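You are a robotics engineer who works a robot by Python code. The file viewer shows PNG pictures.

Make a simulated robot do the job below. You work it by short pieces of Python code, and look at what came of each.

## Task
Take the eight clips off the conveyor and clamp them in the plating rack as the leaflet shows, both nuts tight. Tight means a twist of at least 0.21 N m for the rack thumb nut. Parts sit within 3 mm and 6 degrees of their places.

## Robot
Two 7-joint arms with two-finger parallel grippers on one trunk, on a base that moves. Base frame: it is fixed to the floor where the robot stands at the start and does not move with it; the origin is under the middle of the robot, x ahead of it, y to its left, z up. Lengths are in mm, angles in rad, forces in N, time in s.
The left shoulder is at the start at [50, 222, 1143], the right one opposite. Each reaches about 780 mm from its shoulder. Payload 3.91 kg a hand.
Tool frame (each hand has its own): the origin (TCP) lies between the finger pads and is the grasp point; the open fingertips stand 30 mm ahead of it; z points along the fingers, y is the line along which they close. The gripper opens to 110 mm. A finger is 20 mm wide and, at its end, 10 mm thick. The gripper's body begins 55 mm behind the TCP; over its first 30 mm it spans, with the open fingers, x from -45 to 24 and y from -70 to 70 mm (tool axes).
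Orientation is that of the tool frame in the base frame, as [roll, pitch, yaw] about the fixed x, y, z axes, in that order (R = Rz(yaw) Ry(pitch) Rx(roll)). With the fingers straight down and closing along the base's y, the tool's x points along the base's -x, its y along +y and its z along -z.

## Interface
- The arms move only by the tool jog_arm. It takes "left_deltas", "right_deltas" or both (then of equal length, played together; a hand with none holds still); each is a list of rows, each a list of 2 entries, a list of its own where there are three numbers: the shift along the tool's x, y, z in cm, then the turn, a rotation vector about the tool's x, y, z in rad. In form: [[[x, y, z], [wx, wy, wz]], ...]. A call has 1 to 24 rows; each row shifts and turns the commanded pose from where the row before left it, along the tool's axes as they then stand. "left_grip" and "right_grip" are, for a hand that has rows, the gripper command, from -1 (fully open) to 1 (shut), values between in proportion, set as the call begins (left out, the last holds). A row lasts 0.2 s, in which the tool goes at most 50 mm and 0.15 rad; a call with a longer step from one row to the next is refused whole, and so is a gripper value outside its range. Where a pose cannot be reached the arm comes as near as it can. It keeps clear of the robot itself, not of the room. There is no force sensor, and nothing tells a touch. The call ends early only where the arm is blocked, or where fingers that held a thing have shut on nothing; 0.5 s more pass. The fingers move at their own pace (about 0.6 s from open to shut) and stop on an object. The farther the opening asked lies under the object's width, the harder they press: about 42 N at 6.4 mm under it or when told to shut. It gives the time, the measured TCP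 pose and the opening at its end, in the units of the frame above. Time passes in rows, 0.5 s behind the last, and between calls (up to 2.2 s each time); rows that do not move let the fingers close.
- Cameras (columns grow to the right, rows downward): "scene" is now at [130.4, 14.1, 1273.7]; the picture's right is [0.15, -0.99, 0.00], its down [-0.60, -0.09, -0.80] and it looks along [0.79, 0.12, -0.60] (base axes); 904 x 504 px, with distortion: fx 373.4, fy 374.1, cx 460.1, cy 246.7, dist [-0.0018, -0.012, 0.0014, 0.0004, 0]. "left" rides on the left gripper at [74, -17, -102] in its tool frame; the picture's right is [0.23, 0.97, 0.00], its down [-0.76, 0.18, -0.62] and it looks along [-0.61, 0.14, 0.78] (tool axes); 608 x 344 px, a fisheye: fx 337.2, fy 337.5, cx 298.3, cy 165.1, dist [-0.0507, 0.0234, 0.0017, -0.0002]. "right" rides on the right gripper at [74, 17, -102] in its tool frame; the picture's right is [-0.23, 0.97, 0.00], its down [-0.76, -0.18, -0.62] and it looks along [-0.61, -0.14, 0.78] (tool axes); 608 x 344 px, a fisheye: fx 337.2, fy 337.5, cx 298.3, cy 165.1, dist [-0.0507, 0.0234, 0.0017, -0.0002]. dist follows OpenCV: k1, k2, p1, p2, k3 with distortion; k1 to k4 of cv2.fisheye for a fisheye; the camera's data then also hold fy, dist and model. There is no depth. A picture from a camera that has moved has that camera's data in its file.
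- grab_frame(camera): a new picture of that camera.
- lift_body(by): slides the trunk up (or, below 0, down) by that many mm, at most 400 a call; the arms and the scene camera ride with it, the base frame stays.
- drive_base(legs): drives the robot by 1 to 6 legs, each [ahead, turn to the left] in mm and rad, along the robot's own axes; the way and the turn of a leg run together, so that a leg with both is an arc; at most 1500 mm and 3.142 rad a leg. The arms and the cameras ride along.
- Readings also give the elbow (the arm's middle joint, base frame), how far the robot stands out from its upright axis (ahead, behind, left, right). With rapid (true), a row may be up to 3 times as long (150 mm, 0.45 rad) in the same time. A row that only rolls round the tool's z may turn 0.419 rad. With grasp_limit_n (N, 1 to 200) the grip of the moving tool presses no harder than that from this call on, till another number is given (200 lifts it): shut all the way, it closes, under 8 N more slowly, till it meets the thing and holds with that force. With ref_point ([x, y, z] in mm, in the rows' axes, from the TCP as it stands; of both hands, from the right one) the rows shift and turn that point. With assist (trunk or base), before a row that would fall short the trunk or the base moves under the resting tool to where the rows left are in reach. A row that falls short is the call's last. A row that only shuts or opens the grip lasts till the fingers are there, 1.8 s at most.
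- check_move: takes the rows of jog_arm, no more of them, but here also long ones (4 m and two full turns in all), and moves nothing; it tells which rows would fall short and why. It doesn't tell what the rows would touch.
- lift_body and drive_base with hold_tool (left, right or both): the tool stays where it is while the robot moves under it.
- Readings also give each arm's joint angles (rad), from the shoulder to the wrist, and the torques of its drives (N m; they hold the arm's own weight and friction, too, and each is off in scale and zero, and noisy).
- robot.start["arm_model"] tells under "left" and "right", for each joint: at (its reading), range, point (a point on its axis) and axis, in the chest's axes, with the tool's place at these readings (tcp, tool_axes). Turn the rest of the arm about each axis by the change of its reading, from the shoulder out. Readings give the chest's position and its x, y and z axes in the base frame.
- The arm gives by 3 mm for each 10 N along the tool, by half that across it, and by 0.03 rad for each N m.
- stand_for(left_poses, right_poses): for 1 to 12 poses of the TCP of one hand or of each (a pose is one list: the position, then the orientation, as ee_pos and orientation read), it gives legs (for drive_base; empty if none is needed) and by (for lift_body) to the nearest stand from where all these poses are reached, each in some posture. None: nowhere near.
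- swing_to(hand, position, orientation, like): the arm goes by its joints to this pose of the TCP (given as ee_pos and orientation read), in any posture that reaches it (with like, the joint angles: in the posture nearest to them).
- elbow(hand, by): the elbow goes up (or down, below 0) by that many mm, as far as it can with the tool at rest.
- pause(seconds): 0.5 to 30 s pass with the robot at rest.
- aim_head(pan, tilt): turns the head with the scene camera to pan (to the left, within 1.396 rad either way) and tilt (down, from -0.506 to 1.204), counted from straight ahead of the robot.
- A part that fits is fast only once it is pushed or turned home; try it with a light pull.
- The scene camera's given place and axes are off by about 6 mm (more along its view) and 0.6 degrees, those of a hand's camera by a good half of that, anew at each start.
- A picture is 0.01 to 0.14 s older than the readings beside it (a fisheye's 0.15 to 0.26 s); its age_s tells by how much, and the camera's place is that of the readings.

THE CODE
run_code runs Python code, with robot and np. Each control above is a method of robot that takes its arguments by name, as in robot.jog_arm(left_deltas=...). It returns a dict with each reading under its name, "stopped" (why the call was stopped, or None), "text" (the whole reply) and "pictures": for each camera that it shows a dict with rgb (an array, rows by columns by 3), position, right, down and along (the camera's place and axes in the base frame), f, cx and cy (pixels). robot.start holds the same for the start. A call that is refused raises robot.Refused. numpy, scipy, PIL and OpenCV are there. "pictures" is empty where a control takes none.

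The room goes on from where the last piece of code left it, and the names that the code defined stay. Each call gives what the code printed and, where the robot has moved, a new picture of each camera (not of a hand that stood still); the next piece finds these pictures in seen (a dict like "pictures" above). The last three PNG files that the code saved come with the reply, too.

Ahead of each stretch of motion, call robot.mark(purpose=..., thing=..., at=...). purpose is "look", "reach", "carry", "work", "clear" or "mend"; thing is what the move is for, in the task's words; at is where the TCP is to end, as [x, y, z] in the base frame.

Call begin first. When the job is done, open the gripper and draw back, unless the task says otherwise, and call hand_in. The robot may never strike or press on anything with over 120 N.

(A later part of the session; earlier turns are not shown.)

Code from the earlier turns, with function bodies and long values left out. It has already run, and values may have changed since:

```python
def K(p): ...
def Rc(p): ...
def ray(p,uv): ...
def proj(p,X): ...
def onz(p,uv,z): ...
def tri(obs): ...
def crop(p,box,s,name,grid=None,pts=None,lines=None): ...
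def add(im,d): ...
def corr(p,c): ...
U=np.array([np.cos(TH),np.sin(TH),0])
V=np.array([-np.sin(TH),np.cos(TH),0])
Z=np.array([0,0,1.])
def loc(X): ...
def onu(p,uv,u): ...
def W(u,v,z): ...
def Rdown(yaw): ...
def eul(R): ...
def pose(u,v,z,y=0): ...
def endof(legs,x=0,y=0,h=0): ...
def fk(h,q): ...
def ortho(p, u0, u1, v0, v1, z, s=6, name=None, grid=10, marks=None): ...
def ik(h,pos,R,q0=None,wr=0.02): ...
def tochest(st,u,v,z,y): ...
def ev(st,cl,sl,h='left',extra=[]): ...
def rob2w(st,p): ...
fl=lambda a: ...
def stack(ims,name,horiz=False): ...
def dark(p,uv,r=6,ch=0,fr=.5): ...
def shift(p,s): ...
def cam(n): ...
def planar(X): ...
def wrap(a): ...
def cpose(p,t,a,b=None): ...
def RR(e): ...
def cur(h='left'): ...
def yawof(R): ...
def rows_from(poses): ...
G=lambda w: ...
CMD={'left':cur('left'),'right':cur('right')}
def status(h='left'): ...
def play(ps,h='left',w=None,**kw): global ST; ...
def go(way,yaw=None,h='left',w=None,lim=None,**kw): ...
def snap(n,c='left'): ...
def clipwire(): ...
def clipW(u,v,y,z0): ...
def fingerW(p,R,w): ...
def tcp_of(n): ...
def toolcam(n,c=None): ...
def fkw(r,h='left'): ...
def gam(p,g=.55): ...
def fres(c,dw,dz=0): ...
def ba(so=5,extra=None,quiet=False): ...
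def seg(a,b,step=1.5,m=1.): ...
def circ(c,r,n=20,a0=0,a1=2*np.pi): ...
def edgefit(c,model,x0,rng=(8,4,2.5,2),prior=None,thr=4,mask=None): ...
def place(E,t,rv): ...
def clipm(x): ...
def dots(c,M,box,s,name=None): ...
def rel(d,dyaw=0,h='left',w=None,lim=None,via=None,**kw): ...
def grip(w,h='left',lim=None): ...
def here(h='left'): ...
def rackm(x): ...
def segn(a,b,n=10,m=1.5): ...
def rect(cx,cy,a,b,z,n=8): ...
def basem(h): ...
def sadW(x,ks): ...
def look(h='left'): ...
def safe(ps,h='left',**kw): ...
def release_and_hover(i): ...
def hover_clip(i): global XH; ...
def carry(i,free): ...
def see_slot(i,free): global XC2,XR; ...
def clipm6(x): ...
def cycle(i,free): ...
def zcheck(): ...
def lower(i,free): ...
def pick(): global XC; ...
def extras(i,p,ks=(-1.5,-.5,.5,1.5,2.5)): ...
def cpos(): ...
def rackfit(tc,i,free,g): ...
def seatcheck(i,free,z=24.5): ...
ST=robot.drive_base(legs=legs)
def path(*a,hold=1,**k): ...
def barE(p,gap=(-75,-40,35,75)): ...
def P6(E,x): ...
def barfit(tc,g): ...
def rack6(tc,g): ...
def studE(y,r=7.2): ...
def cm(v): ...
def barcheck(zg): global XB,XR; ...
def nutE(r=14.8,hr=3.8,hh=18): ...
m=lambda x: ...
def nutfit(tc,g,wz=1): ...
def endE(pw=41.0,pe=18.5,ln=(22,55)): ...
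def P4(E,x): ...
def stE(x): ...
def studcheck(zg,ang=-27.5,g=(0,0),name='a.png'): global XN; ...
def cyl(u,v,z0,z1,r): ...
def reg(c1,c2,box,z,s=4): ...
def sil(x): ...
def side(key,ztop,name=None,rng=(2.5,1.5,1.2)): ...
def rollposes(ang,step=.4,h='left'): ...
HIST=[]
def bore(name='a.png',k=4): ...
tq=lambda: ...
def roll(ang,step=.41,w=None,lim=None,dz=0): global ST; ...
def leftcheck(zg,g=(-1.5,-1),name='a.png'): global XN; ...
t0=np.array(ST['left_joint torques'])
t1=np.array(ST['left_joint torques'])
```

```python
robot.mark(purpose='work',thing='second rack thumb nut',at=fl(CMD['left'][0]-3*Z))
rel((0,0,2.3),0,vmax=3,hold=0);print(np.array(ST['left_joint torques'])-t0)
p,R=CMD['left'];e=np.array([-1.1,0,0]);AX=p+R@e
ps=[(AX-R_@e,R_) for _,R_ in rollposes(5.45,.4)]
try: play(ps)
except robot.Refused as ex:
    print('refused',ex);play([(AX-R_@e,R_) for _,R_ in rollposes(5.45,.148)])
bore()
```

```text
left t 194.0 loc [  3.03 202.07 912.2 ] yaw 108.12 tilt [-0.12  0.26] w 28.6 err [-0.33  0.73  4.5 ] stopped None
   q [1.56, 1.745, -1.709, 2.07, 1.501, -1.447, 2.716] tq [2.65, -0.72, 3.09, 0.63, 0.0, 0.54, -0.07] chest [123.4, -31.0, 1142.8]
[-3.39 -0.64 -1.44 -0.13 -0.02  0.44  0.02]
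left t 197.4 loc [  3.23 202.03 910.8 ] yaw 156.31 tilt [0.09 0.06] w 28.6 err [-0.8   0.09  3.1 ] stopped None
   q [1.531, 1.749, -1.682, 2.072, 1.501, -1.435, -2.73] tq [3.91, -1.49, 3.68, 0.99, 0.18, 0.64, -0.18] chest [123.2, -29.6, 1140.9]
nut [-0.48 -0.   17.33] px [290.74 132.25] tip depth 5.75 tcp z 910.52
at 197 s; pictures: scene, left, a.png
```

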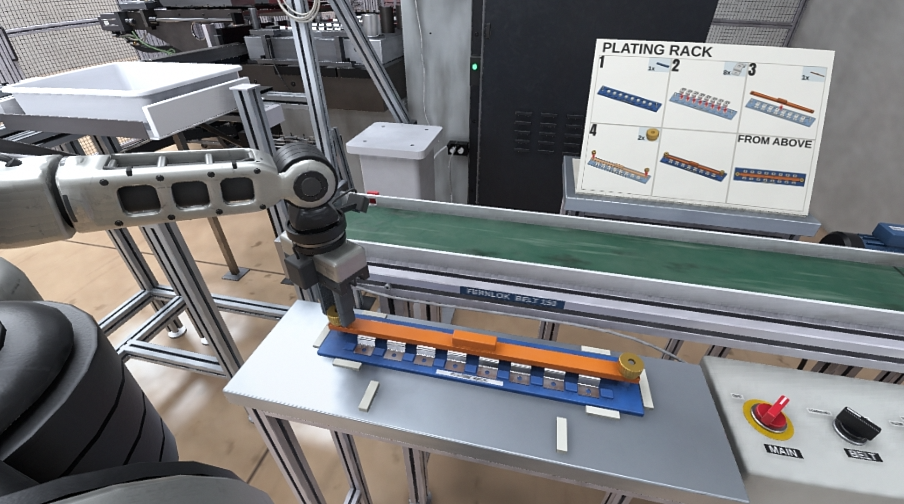

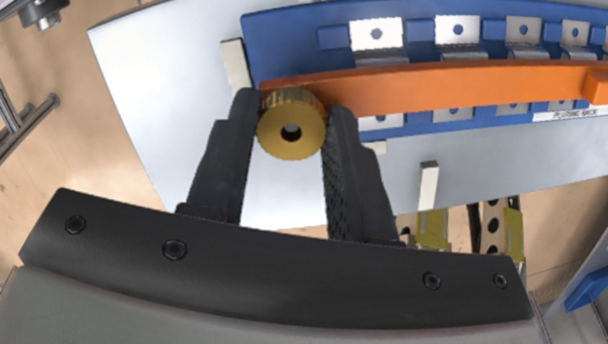

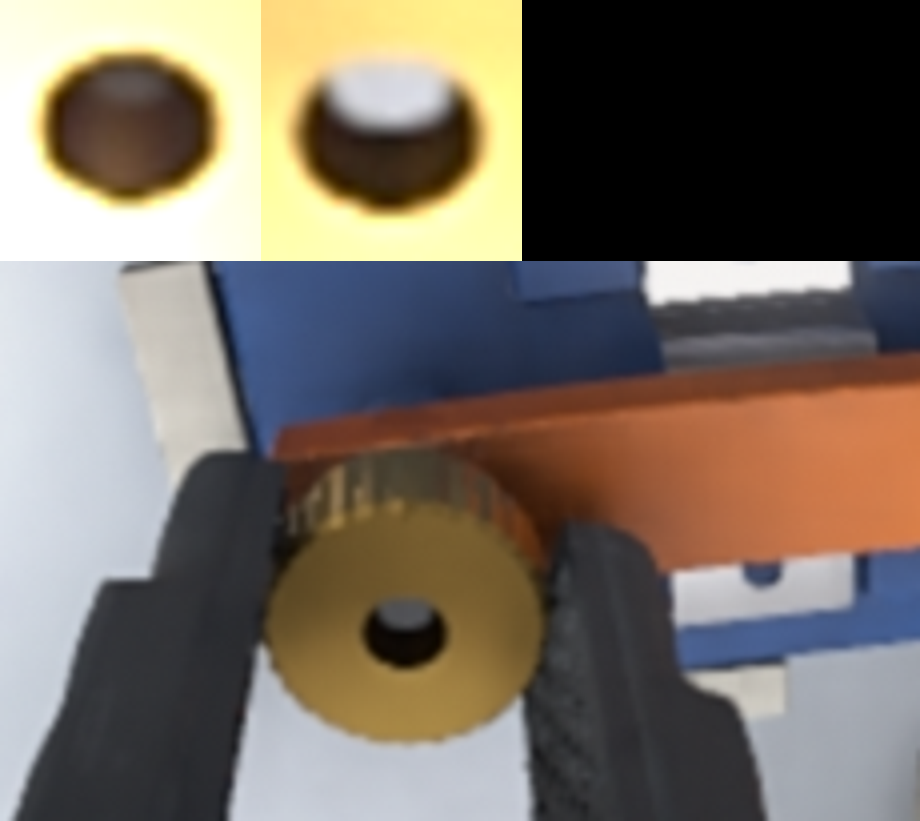

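```python
def screw(ang,w,lim=None,dz=0,shift=np.zeros(3),step=.41):
    p,R=CMD['left'];ps=rollposes(ang,step);n=len(ps)-1
    ps=[(p,R),(p,R)]+[(p+shift-Z*dz*i/n,R_) for i,(_,R_) in enumerate(ps)]
    play(ps,w=w,**({} if lim is None else dict(grasp_limit_n=lim)))
    print('   yaw lag',round(np.degrees((yawof(cur()[1])-yawof(CMD['left'][1])+np.pi)%(2*np.pi)-np.pi),2))
sh=(AX-CMD['left'][0])*[1,1,0]+.8*Z
for k in range(3):
    screw(-5.5,38,shift=sh);sh=np.zeros(3)
    n,tc=look();x,*q=nutfit(tc,[0,0,16],1);print('open: nut',x,q)
    assert abs(x[0])<2.5 and abs(x[1])<2
    screw(5.5,0,15,dz=1.1,shift=CMD['left'][1]@[x[0]*.3,x[1]*.5,0]);bore()
    if tq()<-.3:break
```

```text
left t 201.6 loc [  3.11 202.88 908.1 ] yaw 111.1 tilt [-0.17  0.18] w 37.6 err [ 0.09  0.49 -0.4 ] stopped None
   q [1.553, 1.749, -1.703, 2.07, 1.501, -1.44, 2.766] tq [4.82, -0.48, 4.24, 0.88, -0.09, 0.19, -0.06] chest [123.7, -29.5, 1140.5]
   yaw lag 0.24
open: nut [-1.39  0.26 17.61] [72, 90, 0.34]
left t 206.1 loc [  3.04 203.   908.1 ] yaw 155.85 tilt [ 0.28 -0.09] w 29.3 err [0.28 0.26 0.7 ] stopped None
   q [1.513, 1.751, -1.682, 2.072, 1.496, -1.415, -2.735] tq [4.58, 1.29, 3.98, 1.85, 0.5, -0.2, -0.18] chest [123.9, -30.0, 1143.1]
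   yaw lag 0.11
nut [ 0.39 -0.1  14.89] px [290.87 133.73] tip depth 4.5 tcp z 907.9
left t 210.2 loc [  3.29 204.07 906.9 ] yaw 111.33 tilt [0.17 0.13] w 37.2 err [ 0.53  1.34 -0.5 ] stopped None
   q [1.522, 1.751, -1.682, 2.072, 1.497, -1.426, 2.768] tq [5.11, 1.27, 4.37, 1.3, -0.1, 0.18, -0.14] chest [124.2, -31.3, 1140.6]
   yaw lag 0.47
open: nut [ 0.01  0.21 15.9 ] [66, 90, 0.41]
left t 214.7 loc [  2.66 202.67 907.6 ] yaw 155.62 tilt [0.01 0.16] w 28.5 err [-0.   -0.02  1.3 ] stopped None
   q [1.592, 1.749, -1.758, 2.068, 1.487, -1.428, -2.74] tq [4.3, 0.08, 3.85, 1.12, 0.14, 0.15, -0.16] chest [123.4, -30.5, 1144.9]
   yaw lag -0.12
nut [ 0.87 -0.05 14.83] px [291.26 132.87] tip depth 3.75 tcp z 906.92
left t 218.6 loc [  2.99 202.8  907.2 ] yaw 111.39 tilt [-0.11  0.02] w 37.7 err [0.33 0.11 0.9 ] stopped None
   q [1.593, 1.747, -1.761, 2.068, 1.485, -1.428, 2.77] tq [5.06, -0.72, 4.39, 1.01, 0.08, 0.03, -0.15] chest [123.6, -30.4, 1145.0]
   yaw lag 0.52
open: nut [-1.5   0.48 17.1 ] [67, 90, 0.36]
left t 223.2 loc [  3.93 203.3  904.8 ] yaw 155.85 tilt [ 0.2  -0.12] w 29.6 err [ 1.66  0.28 -0.4 ] stopped None
   q [1.548, 1.752, -1.719, 2.072, 1.491, -1.414, -2.737] tq [3.24, 1.43, 3.77, 0.54, 0.2, -0.72, -0.13] chest [123.9, -30.3, 1142.8]
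   yaw lag 0.11
nut [ 1.34 -0.14 13.49] px [291.25 133.71] tip depth 2.25 tcp z 905.51
at 223 s; pictures: scene, left, a.png
```

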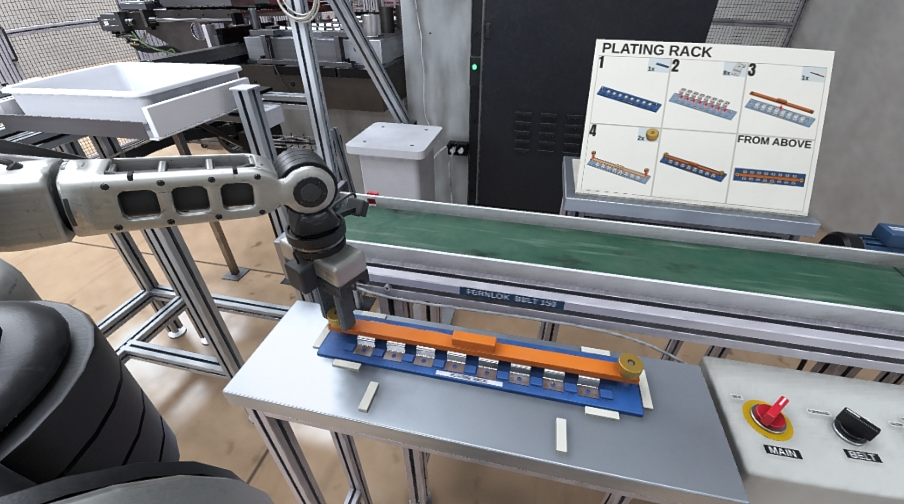

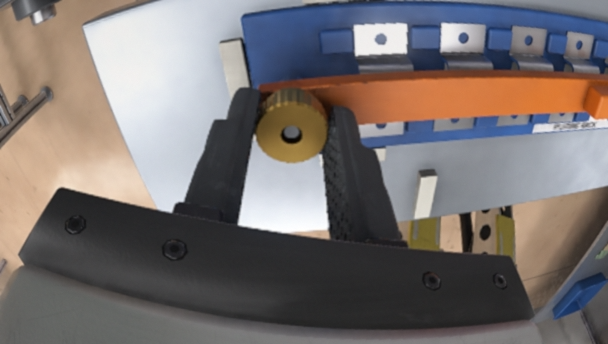

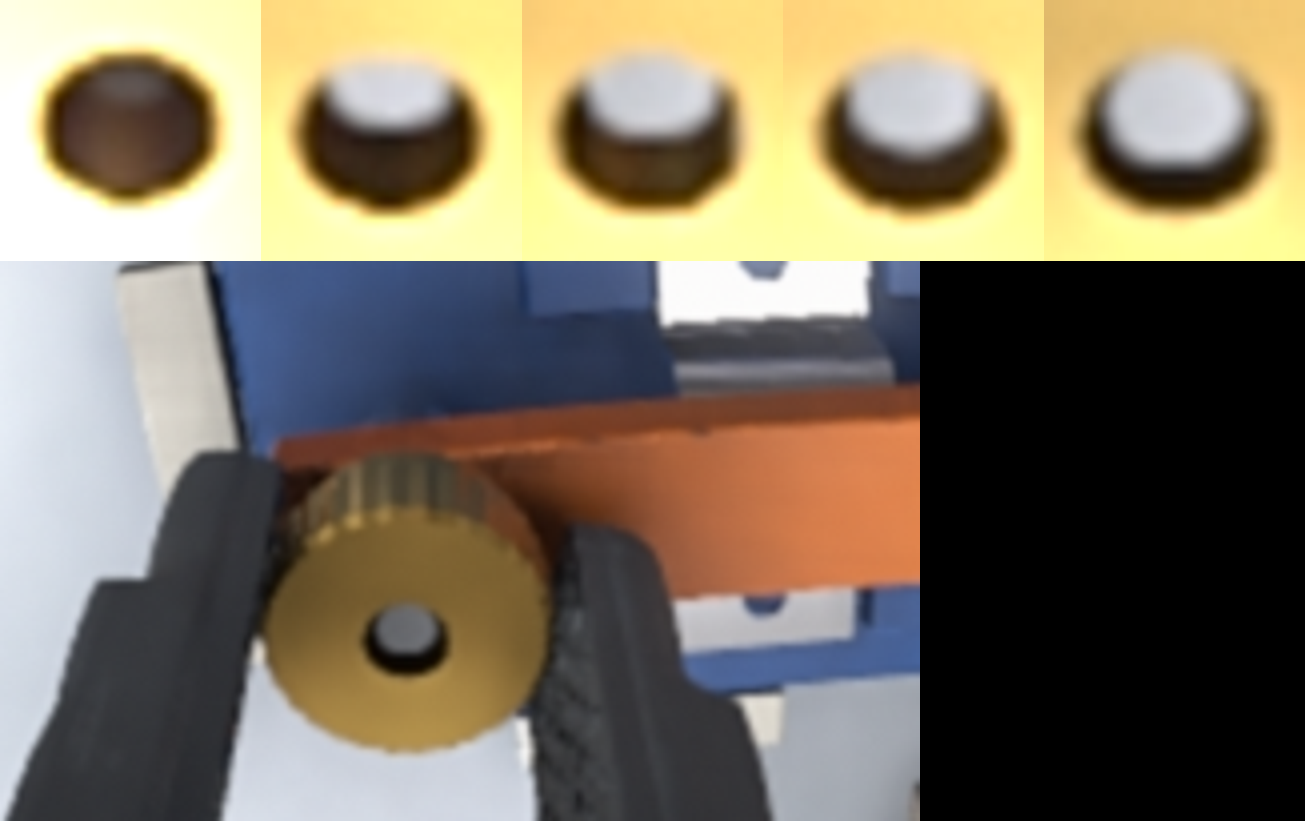

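```python
screw(-5.5,38,shift=U*.6-V*.3+Z*.8)
screw(3.3,0,15,dz=.6)
while tq()>-.36 and ST['left_joint angles'][6]>-2.5:
    roll(.3 if tq()>-.24 else .18,step=.15,lim=30)
bore()
```

```text
left t 227.3 loc [  3.63 204.2  905.9 ] yaw 111.22 tilt [-0.2 -0.2] w 37.4 err [ 0.75  1.47 -0.1 ] stopped None
   q [1.52, 1.747, -1.688, 2.065, 1.503, -1.421, 2.761] tq [4.71, 0.8, 4.2, 1.42, -0.02, 0.12, -0.17] chest [124.5, -30.5, 1141.1]
   yaw lag 0.35
left t 230.7 loc [  2.42 201.19 905.4 ] yaw -78.1 tilt [-0.11  0.09] w 28.8 err [-0.46 -1.53  0.  ] stopped None
   q [1.564, 1.745, -1.738, 2.066, 1.491, -1.419, -0.538] tq [3.77, -0.55, 3.75, 1.0, -0.06, 0.16, -0.23] chest [124.4, -31.0, 1143.2]
   yaw lag 0.11
left t 231.9 loc [  2.36 201.41 905.4 ] yaw -94.43 tilt [-0.07  0.24] w 28.5 err [-0.51 -1.32  0.  ] stopped None
   q [1.541, 1.744, -1.717, 2.066, 1.489, -1.417, -0.82] tq [5.55, -1.16, 4.32, 2.26, 0.11, 0.4, -0.64] chest [124.4, -30.6, 1143.2]
   yaw lag 0.97
nut [ 0.96 -0.17 14.29] px [290.99 133.36] tip depth 2.0 tcp z 905.6
at 232 s; pictures: scene, left, a.png
```

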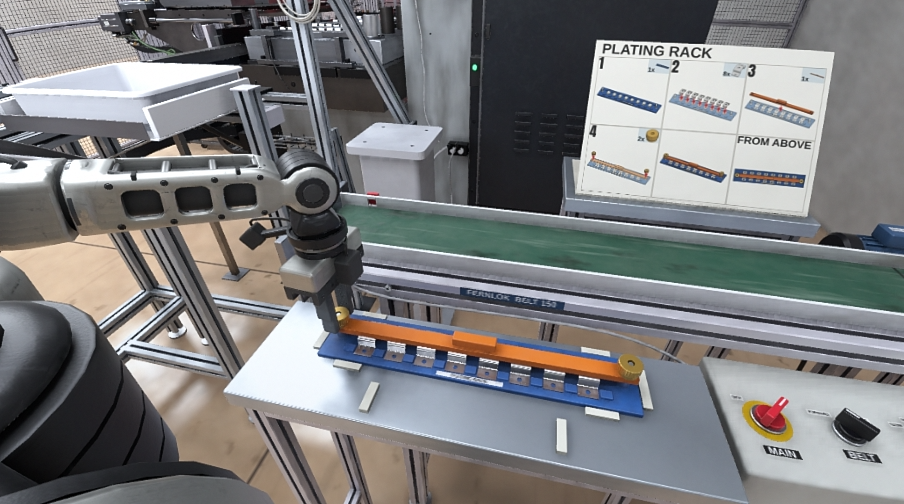

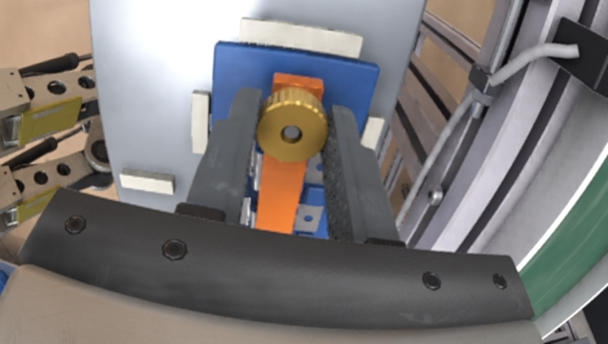

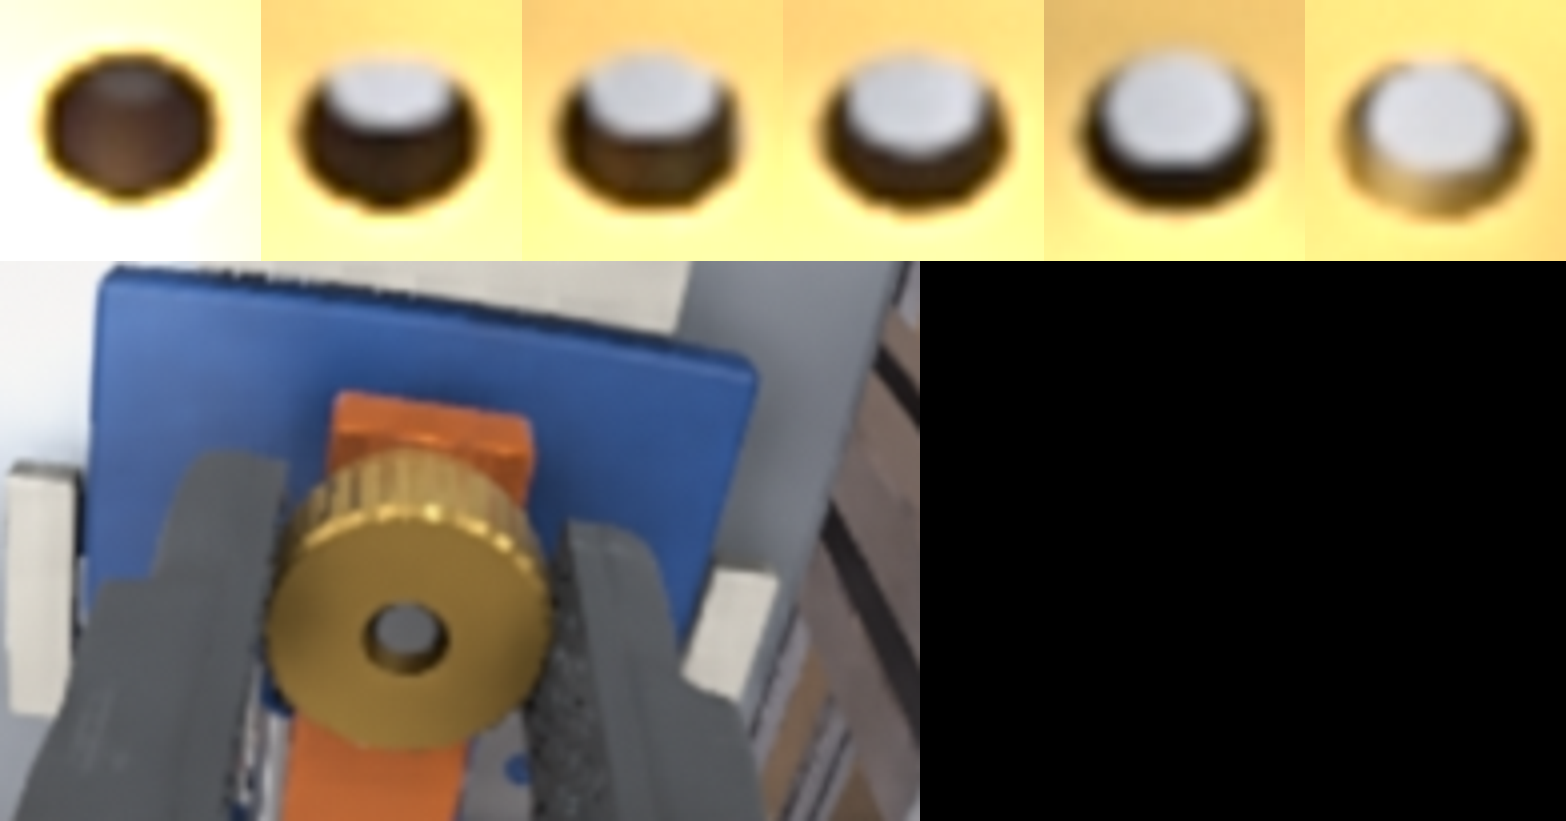

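```python
a=here();robot.mark(purpose='clear',thing='second rack thumb nut',at=fl(W(-10,240,1080)))
p,R=CMD['left']
safe([CMD['left']]*2+path(p,R,[W(a[0],a[1],980),W(-10,240,1080)],R,vmax=40),w=110)
c=snap('S11','scene');n,tc=look()
crop(c,(300,295,665,430),4.4,'a.png')
off=reg(cam('S9'),c,(-46,-36,-215,215),848);print(off)
u0=lambda v:1.4+(v+197.5)*1.2/400.8
for i in range(8):
    v=2.9+154-44*i;g=proj(c,W(u0(v)-24,v,849))[0];h=loc(onz(c,[dark(c,dark(c,g,4),4)],849))[0];print(i+1,(h[:2]-[u0(v)-24,v]))
crop(tc,(150,0,450,240),4,'b.png')
```

```text
left t 234.4 loc [  -9.93  238.74 1078.7 ] yaw -95.06 tilt [-0.14  0.07] w 109.6 err [ 0.07 -1.26 -1.3 ] stopped None
   q [1.73, 1.77, -1.257, 1.99, 1.744, -2.012, -0.906] tq [4.97, -2.83, 3.83, -0.02, -0.06, 0.02, -0.04] chest [124.5, -30.9, 1142.9]
[0.02 0.38]
1 [0.73 1.21]
2 [1.16 0.28]
3 [1.61 0.58]
4 [ 1.66 -0.31]
5 [ 0.84 -0.17]
6 [0.6  0.39]
7 [1.6  0.25]
8 [ 0.7  -0.21]
at 234 s; pictures: scene, left, a.png, b.png
```

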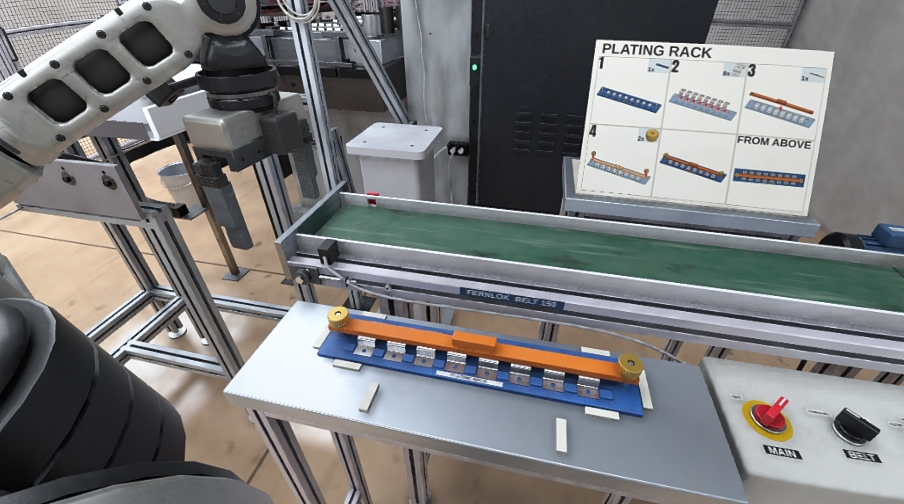

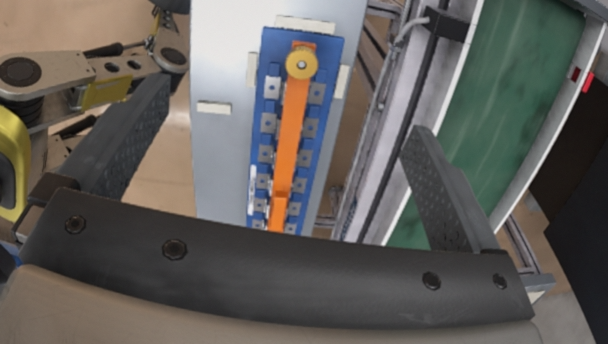

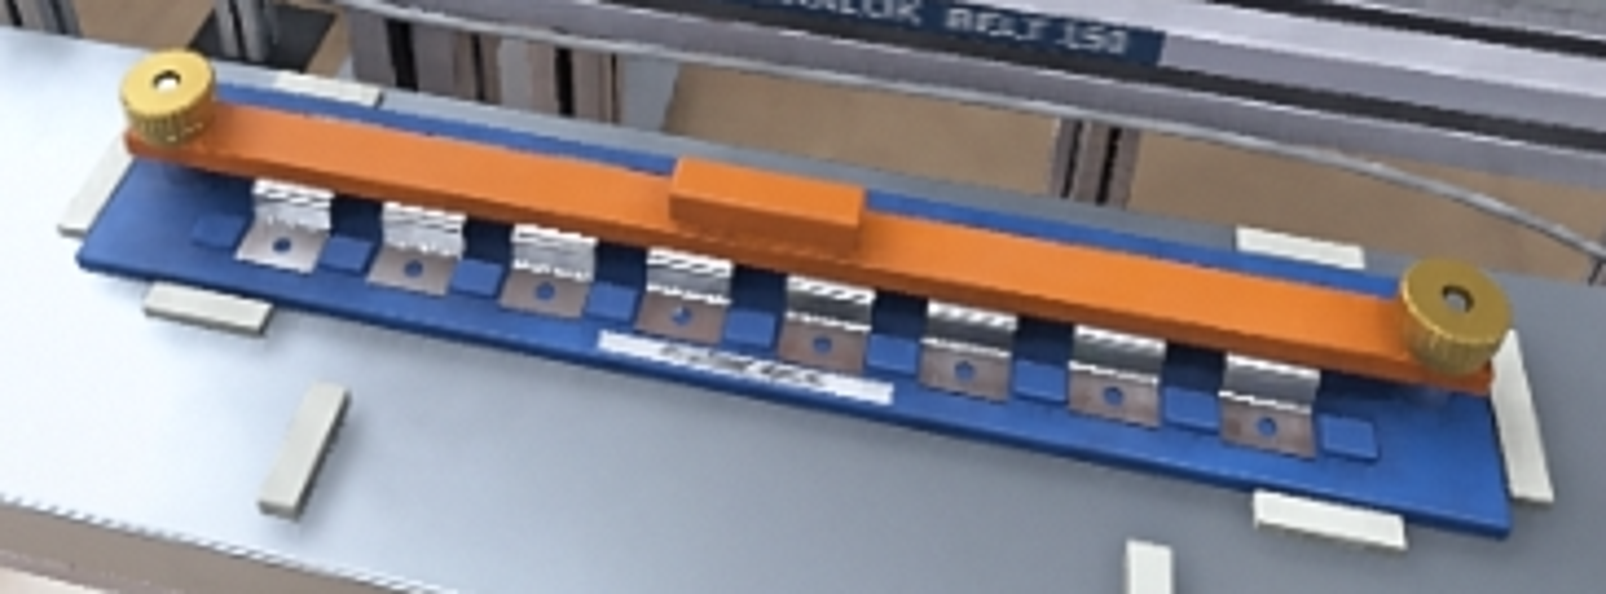

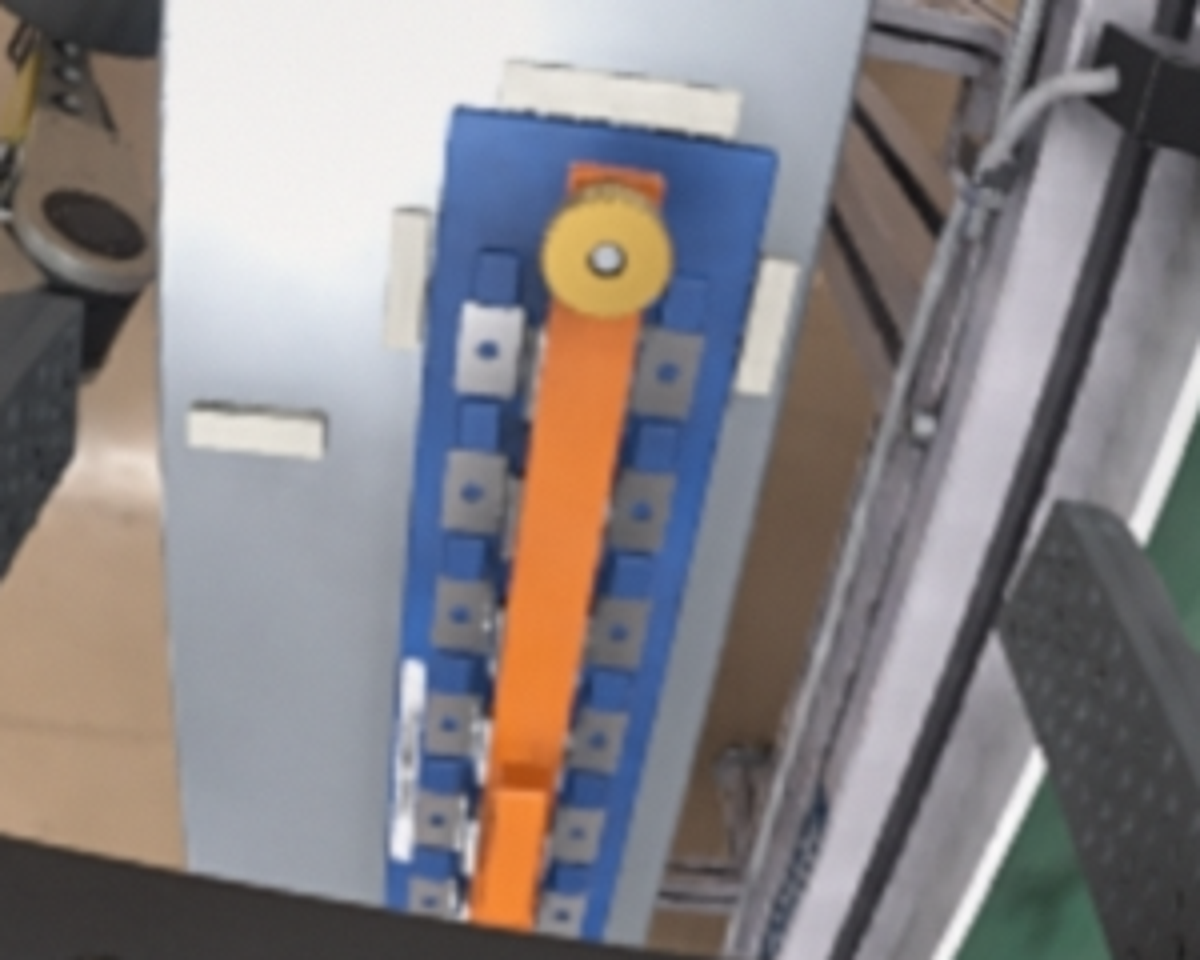

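Request:
hand_in()

```text
Handed in.
```

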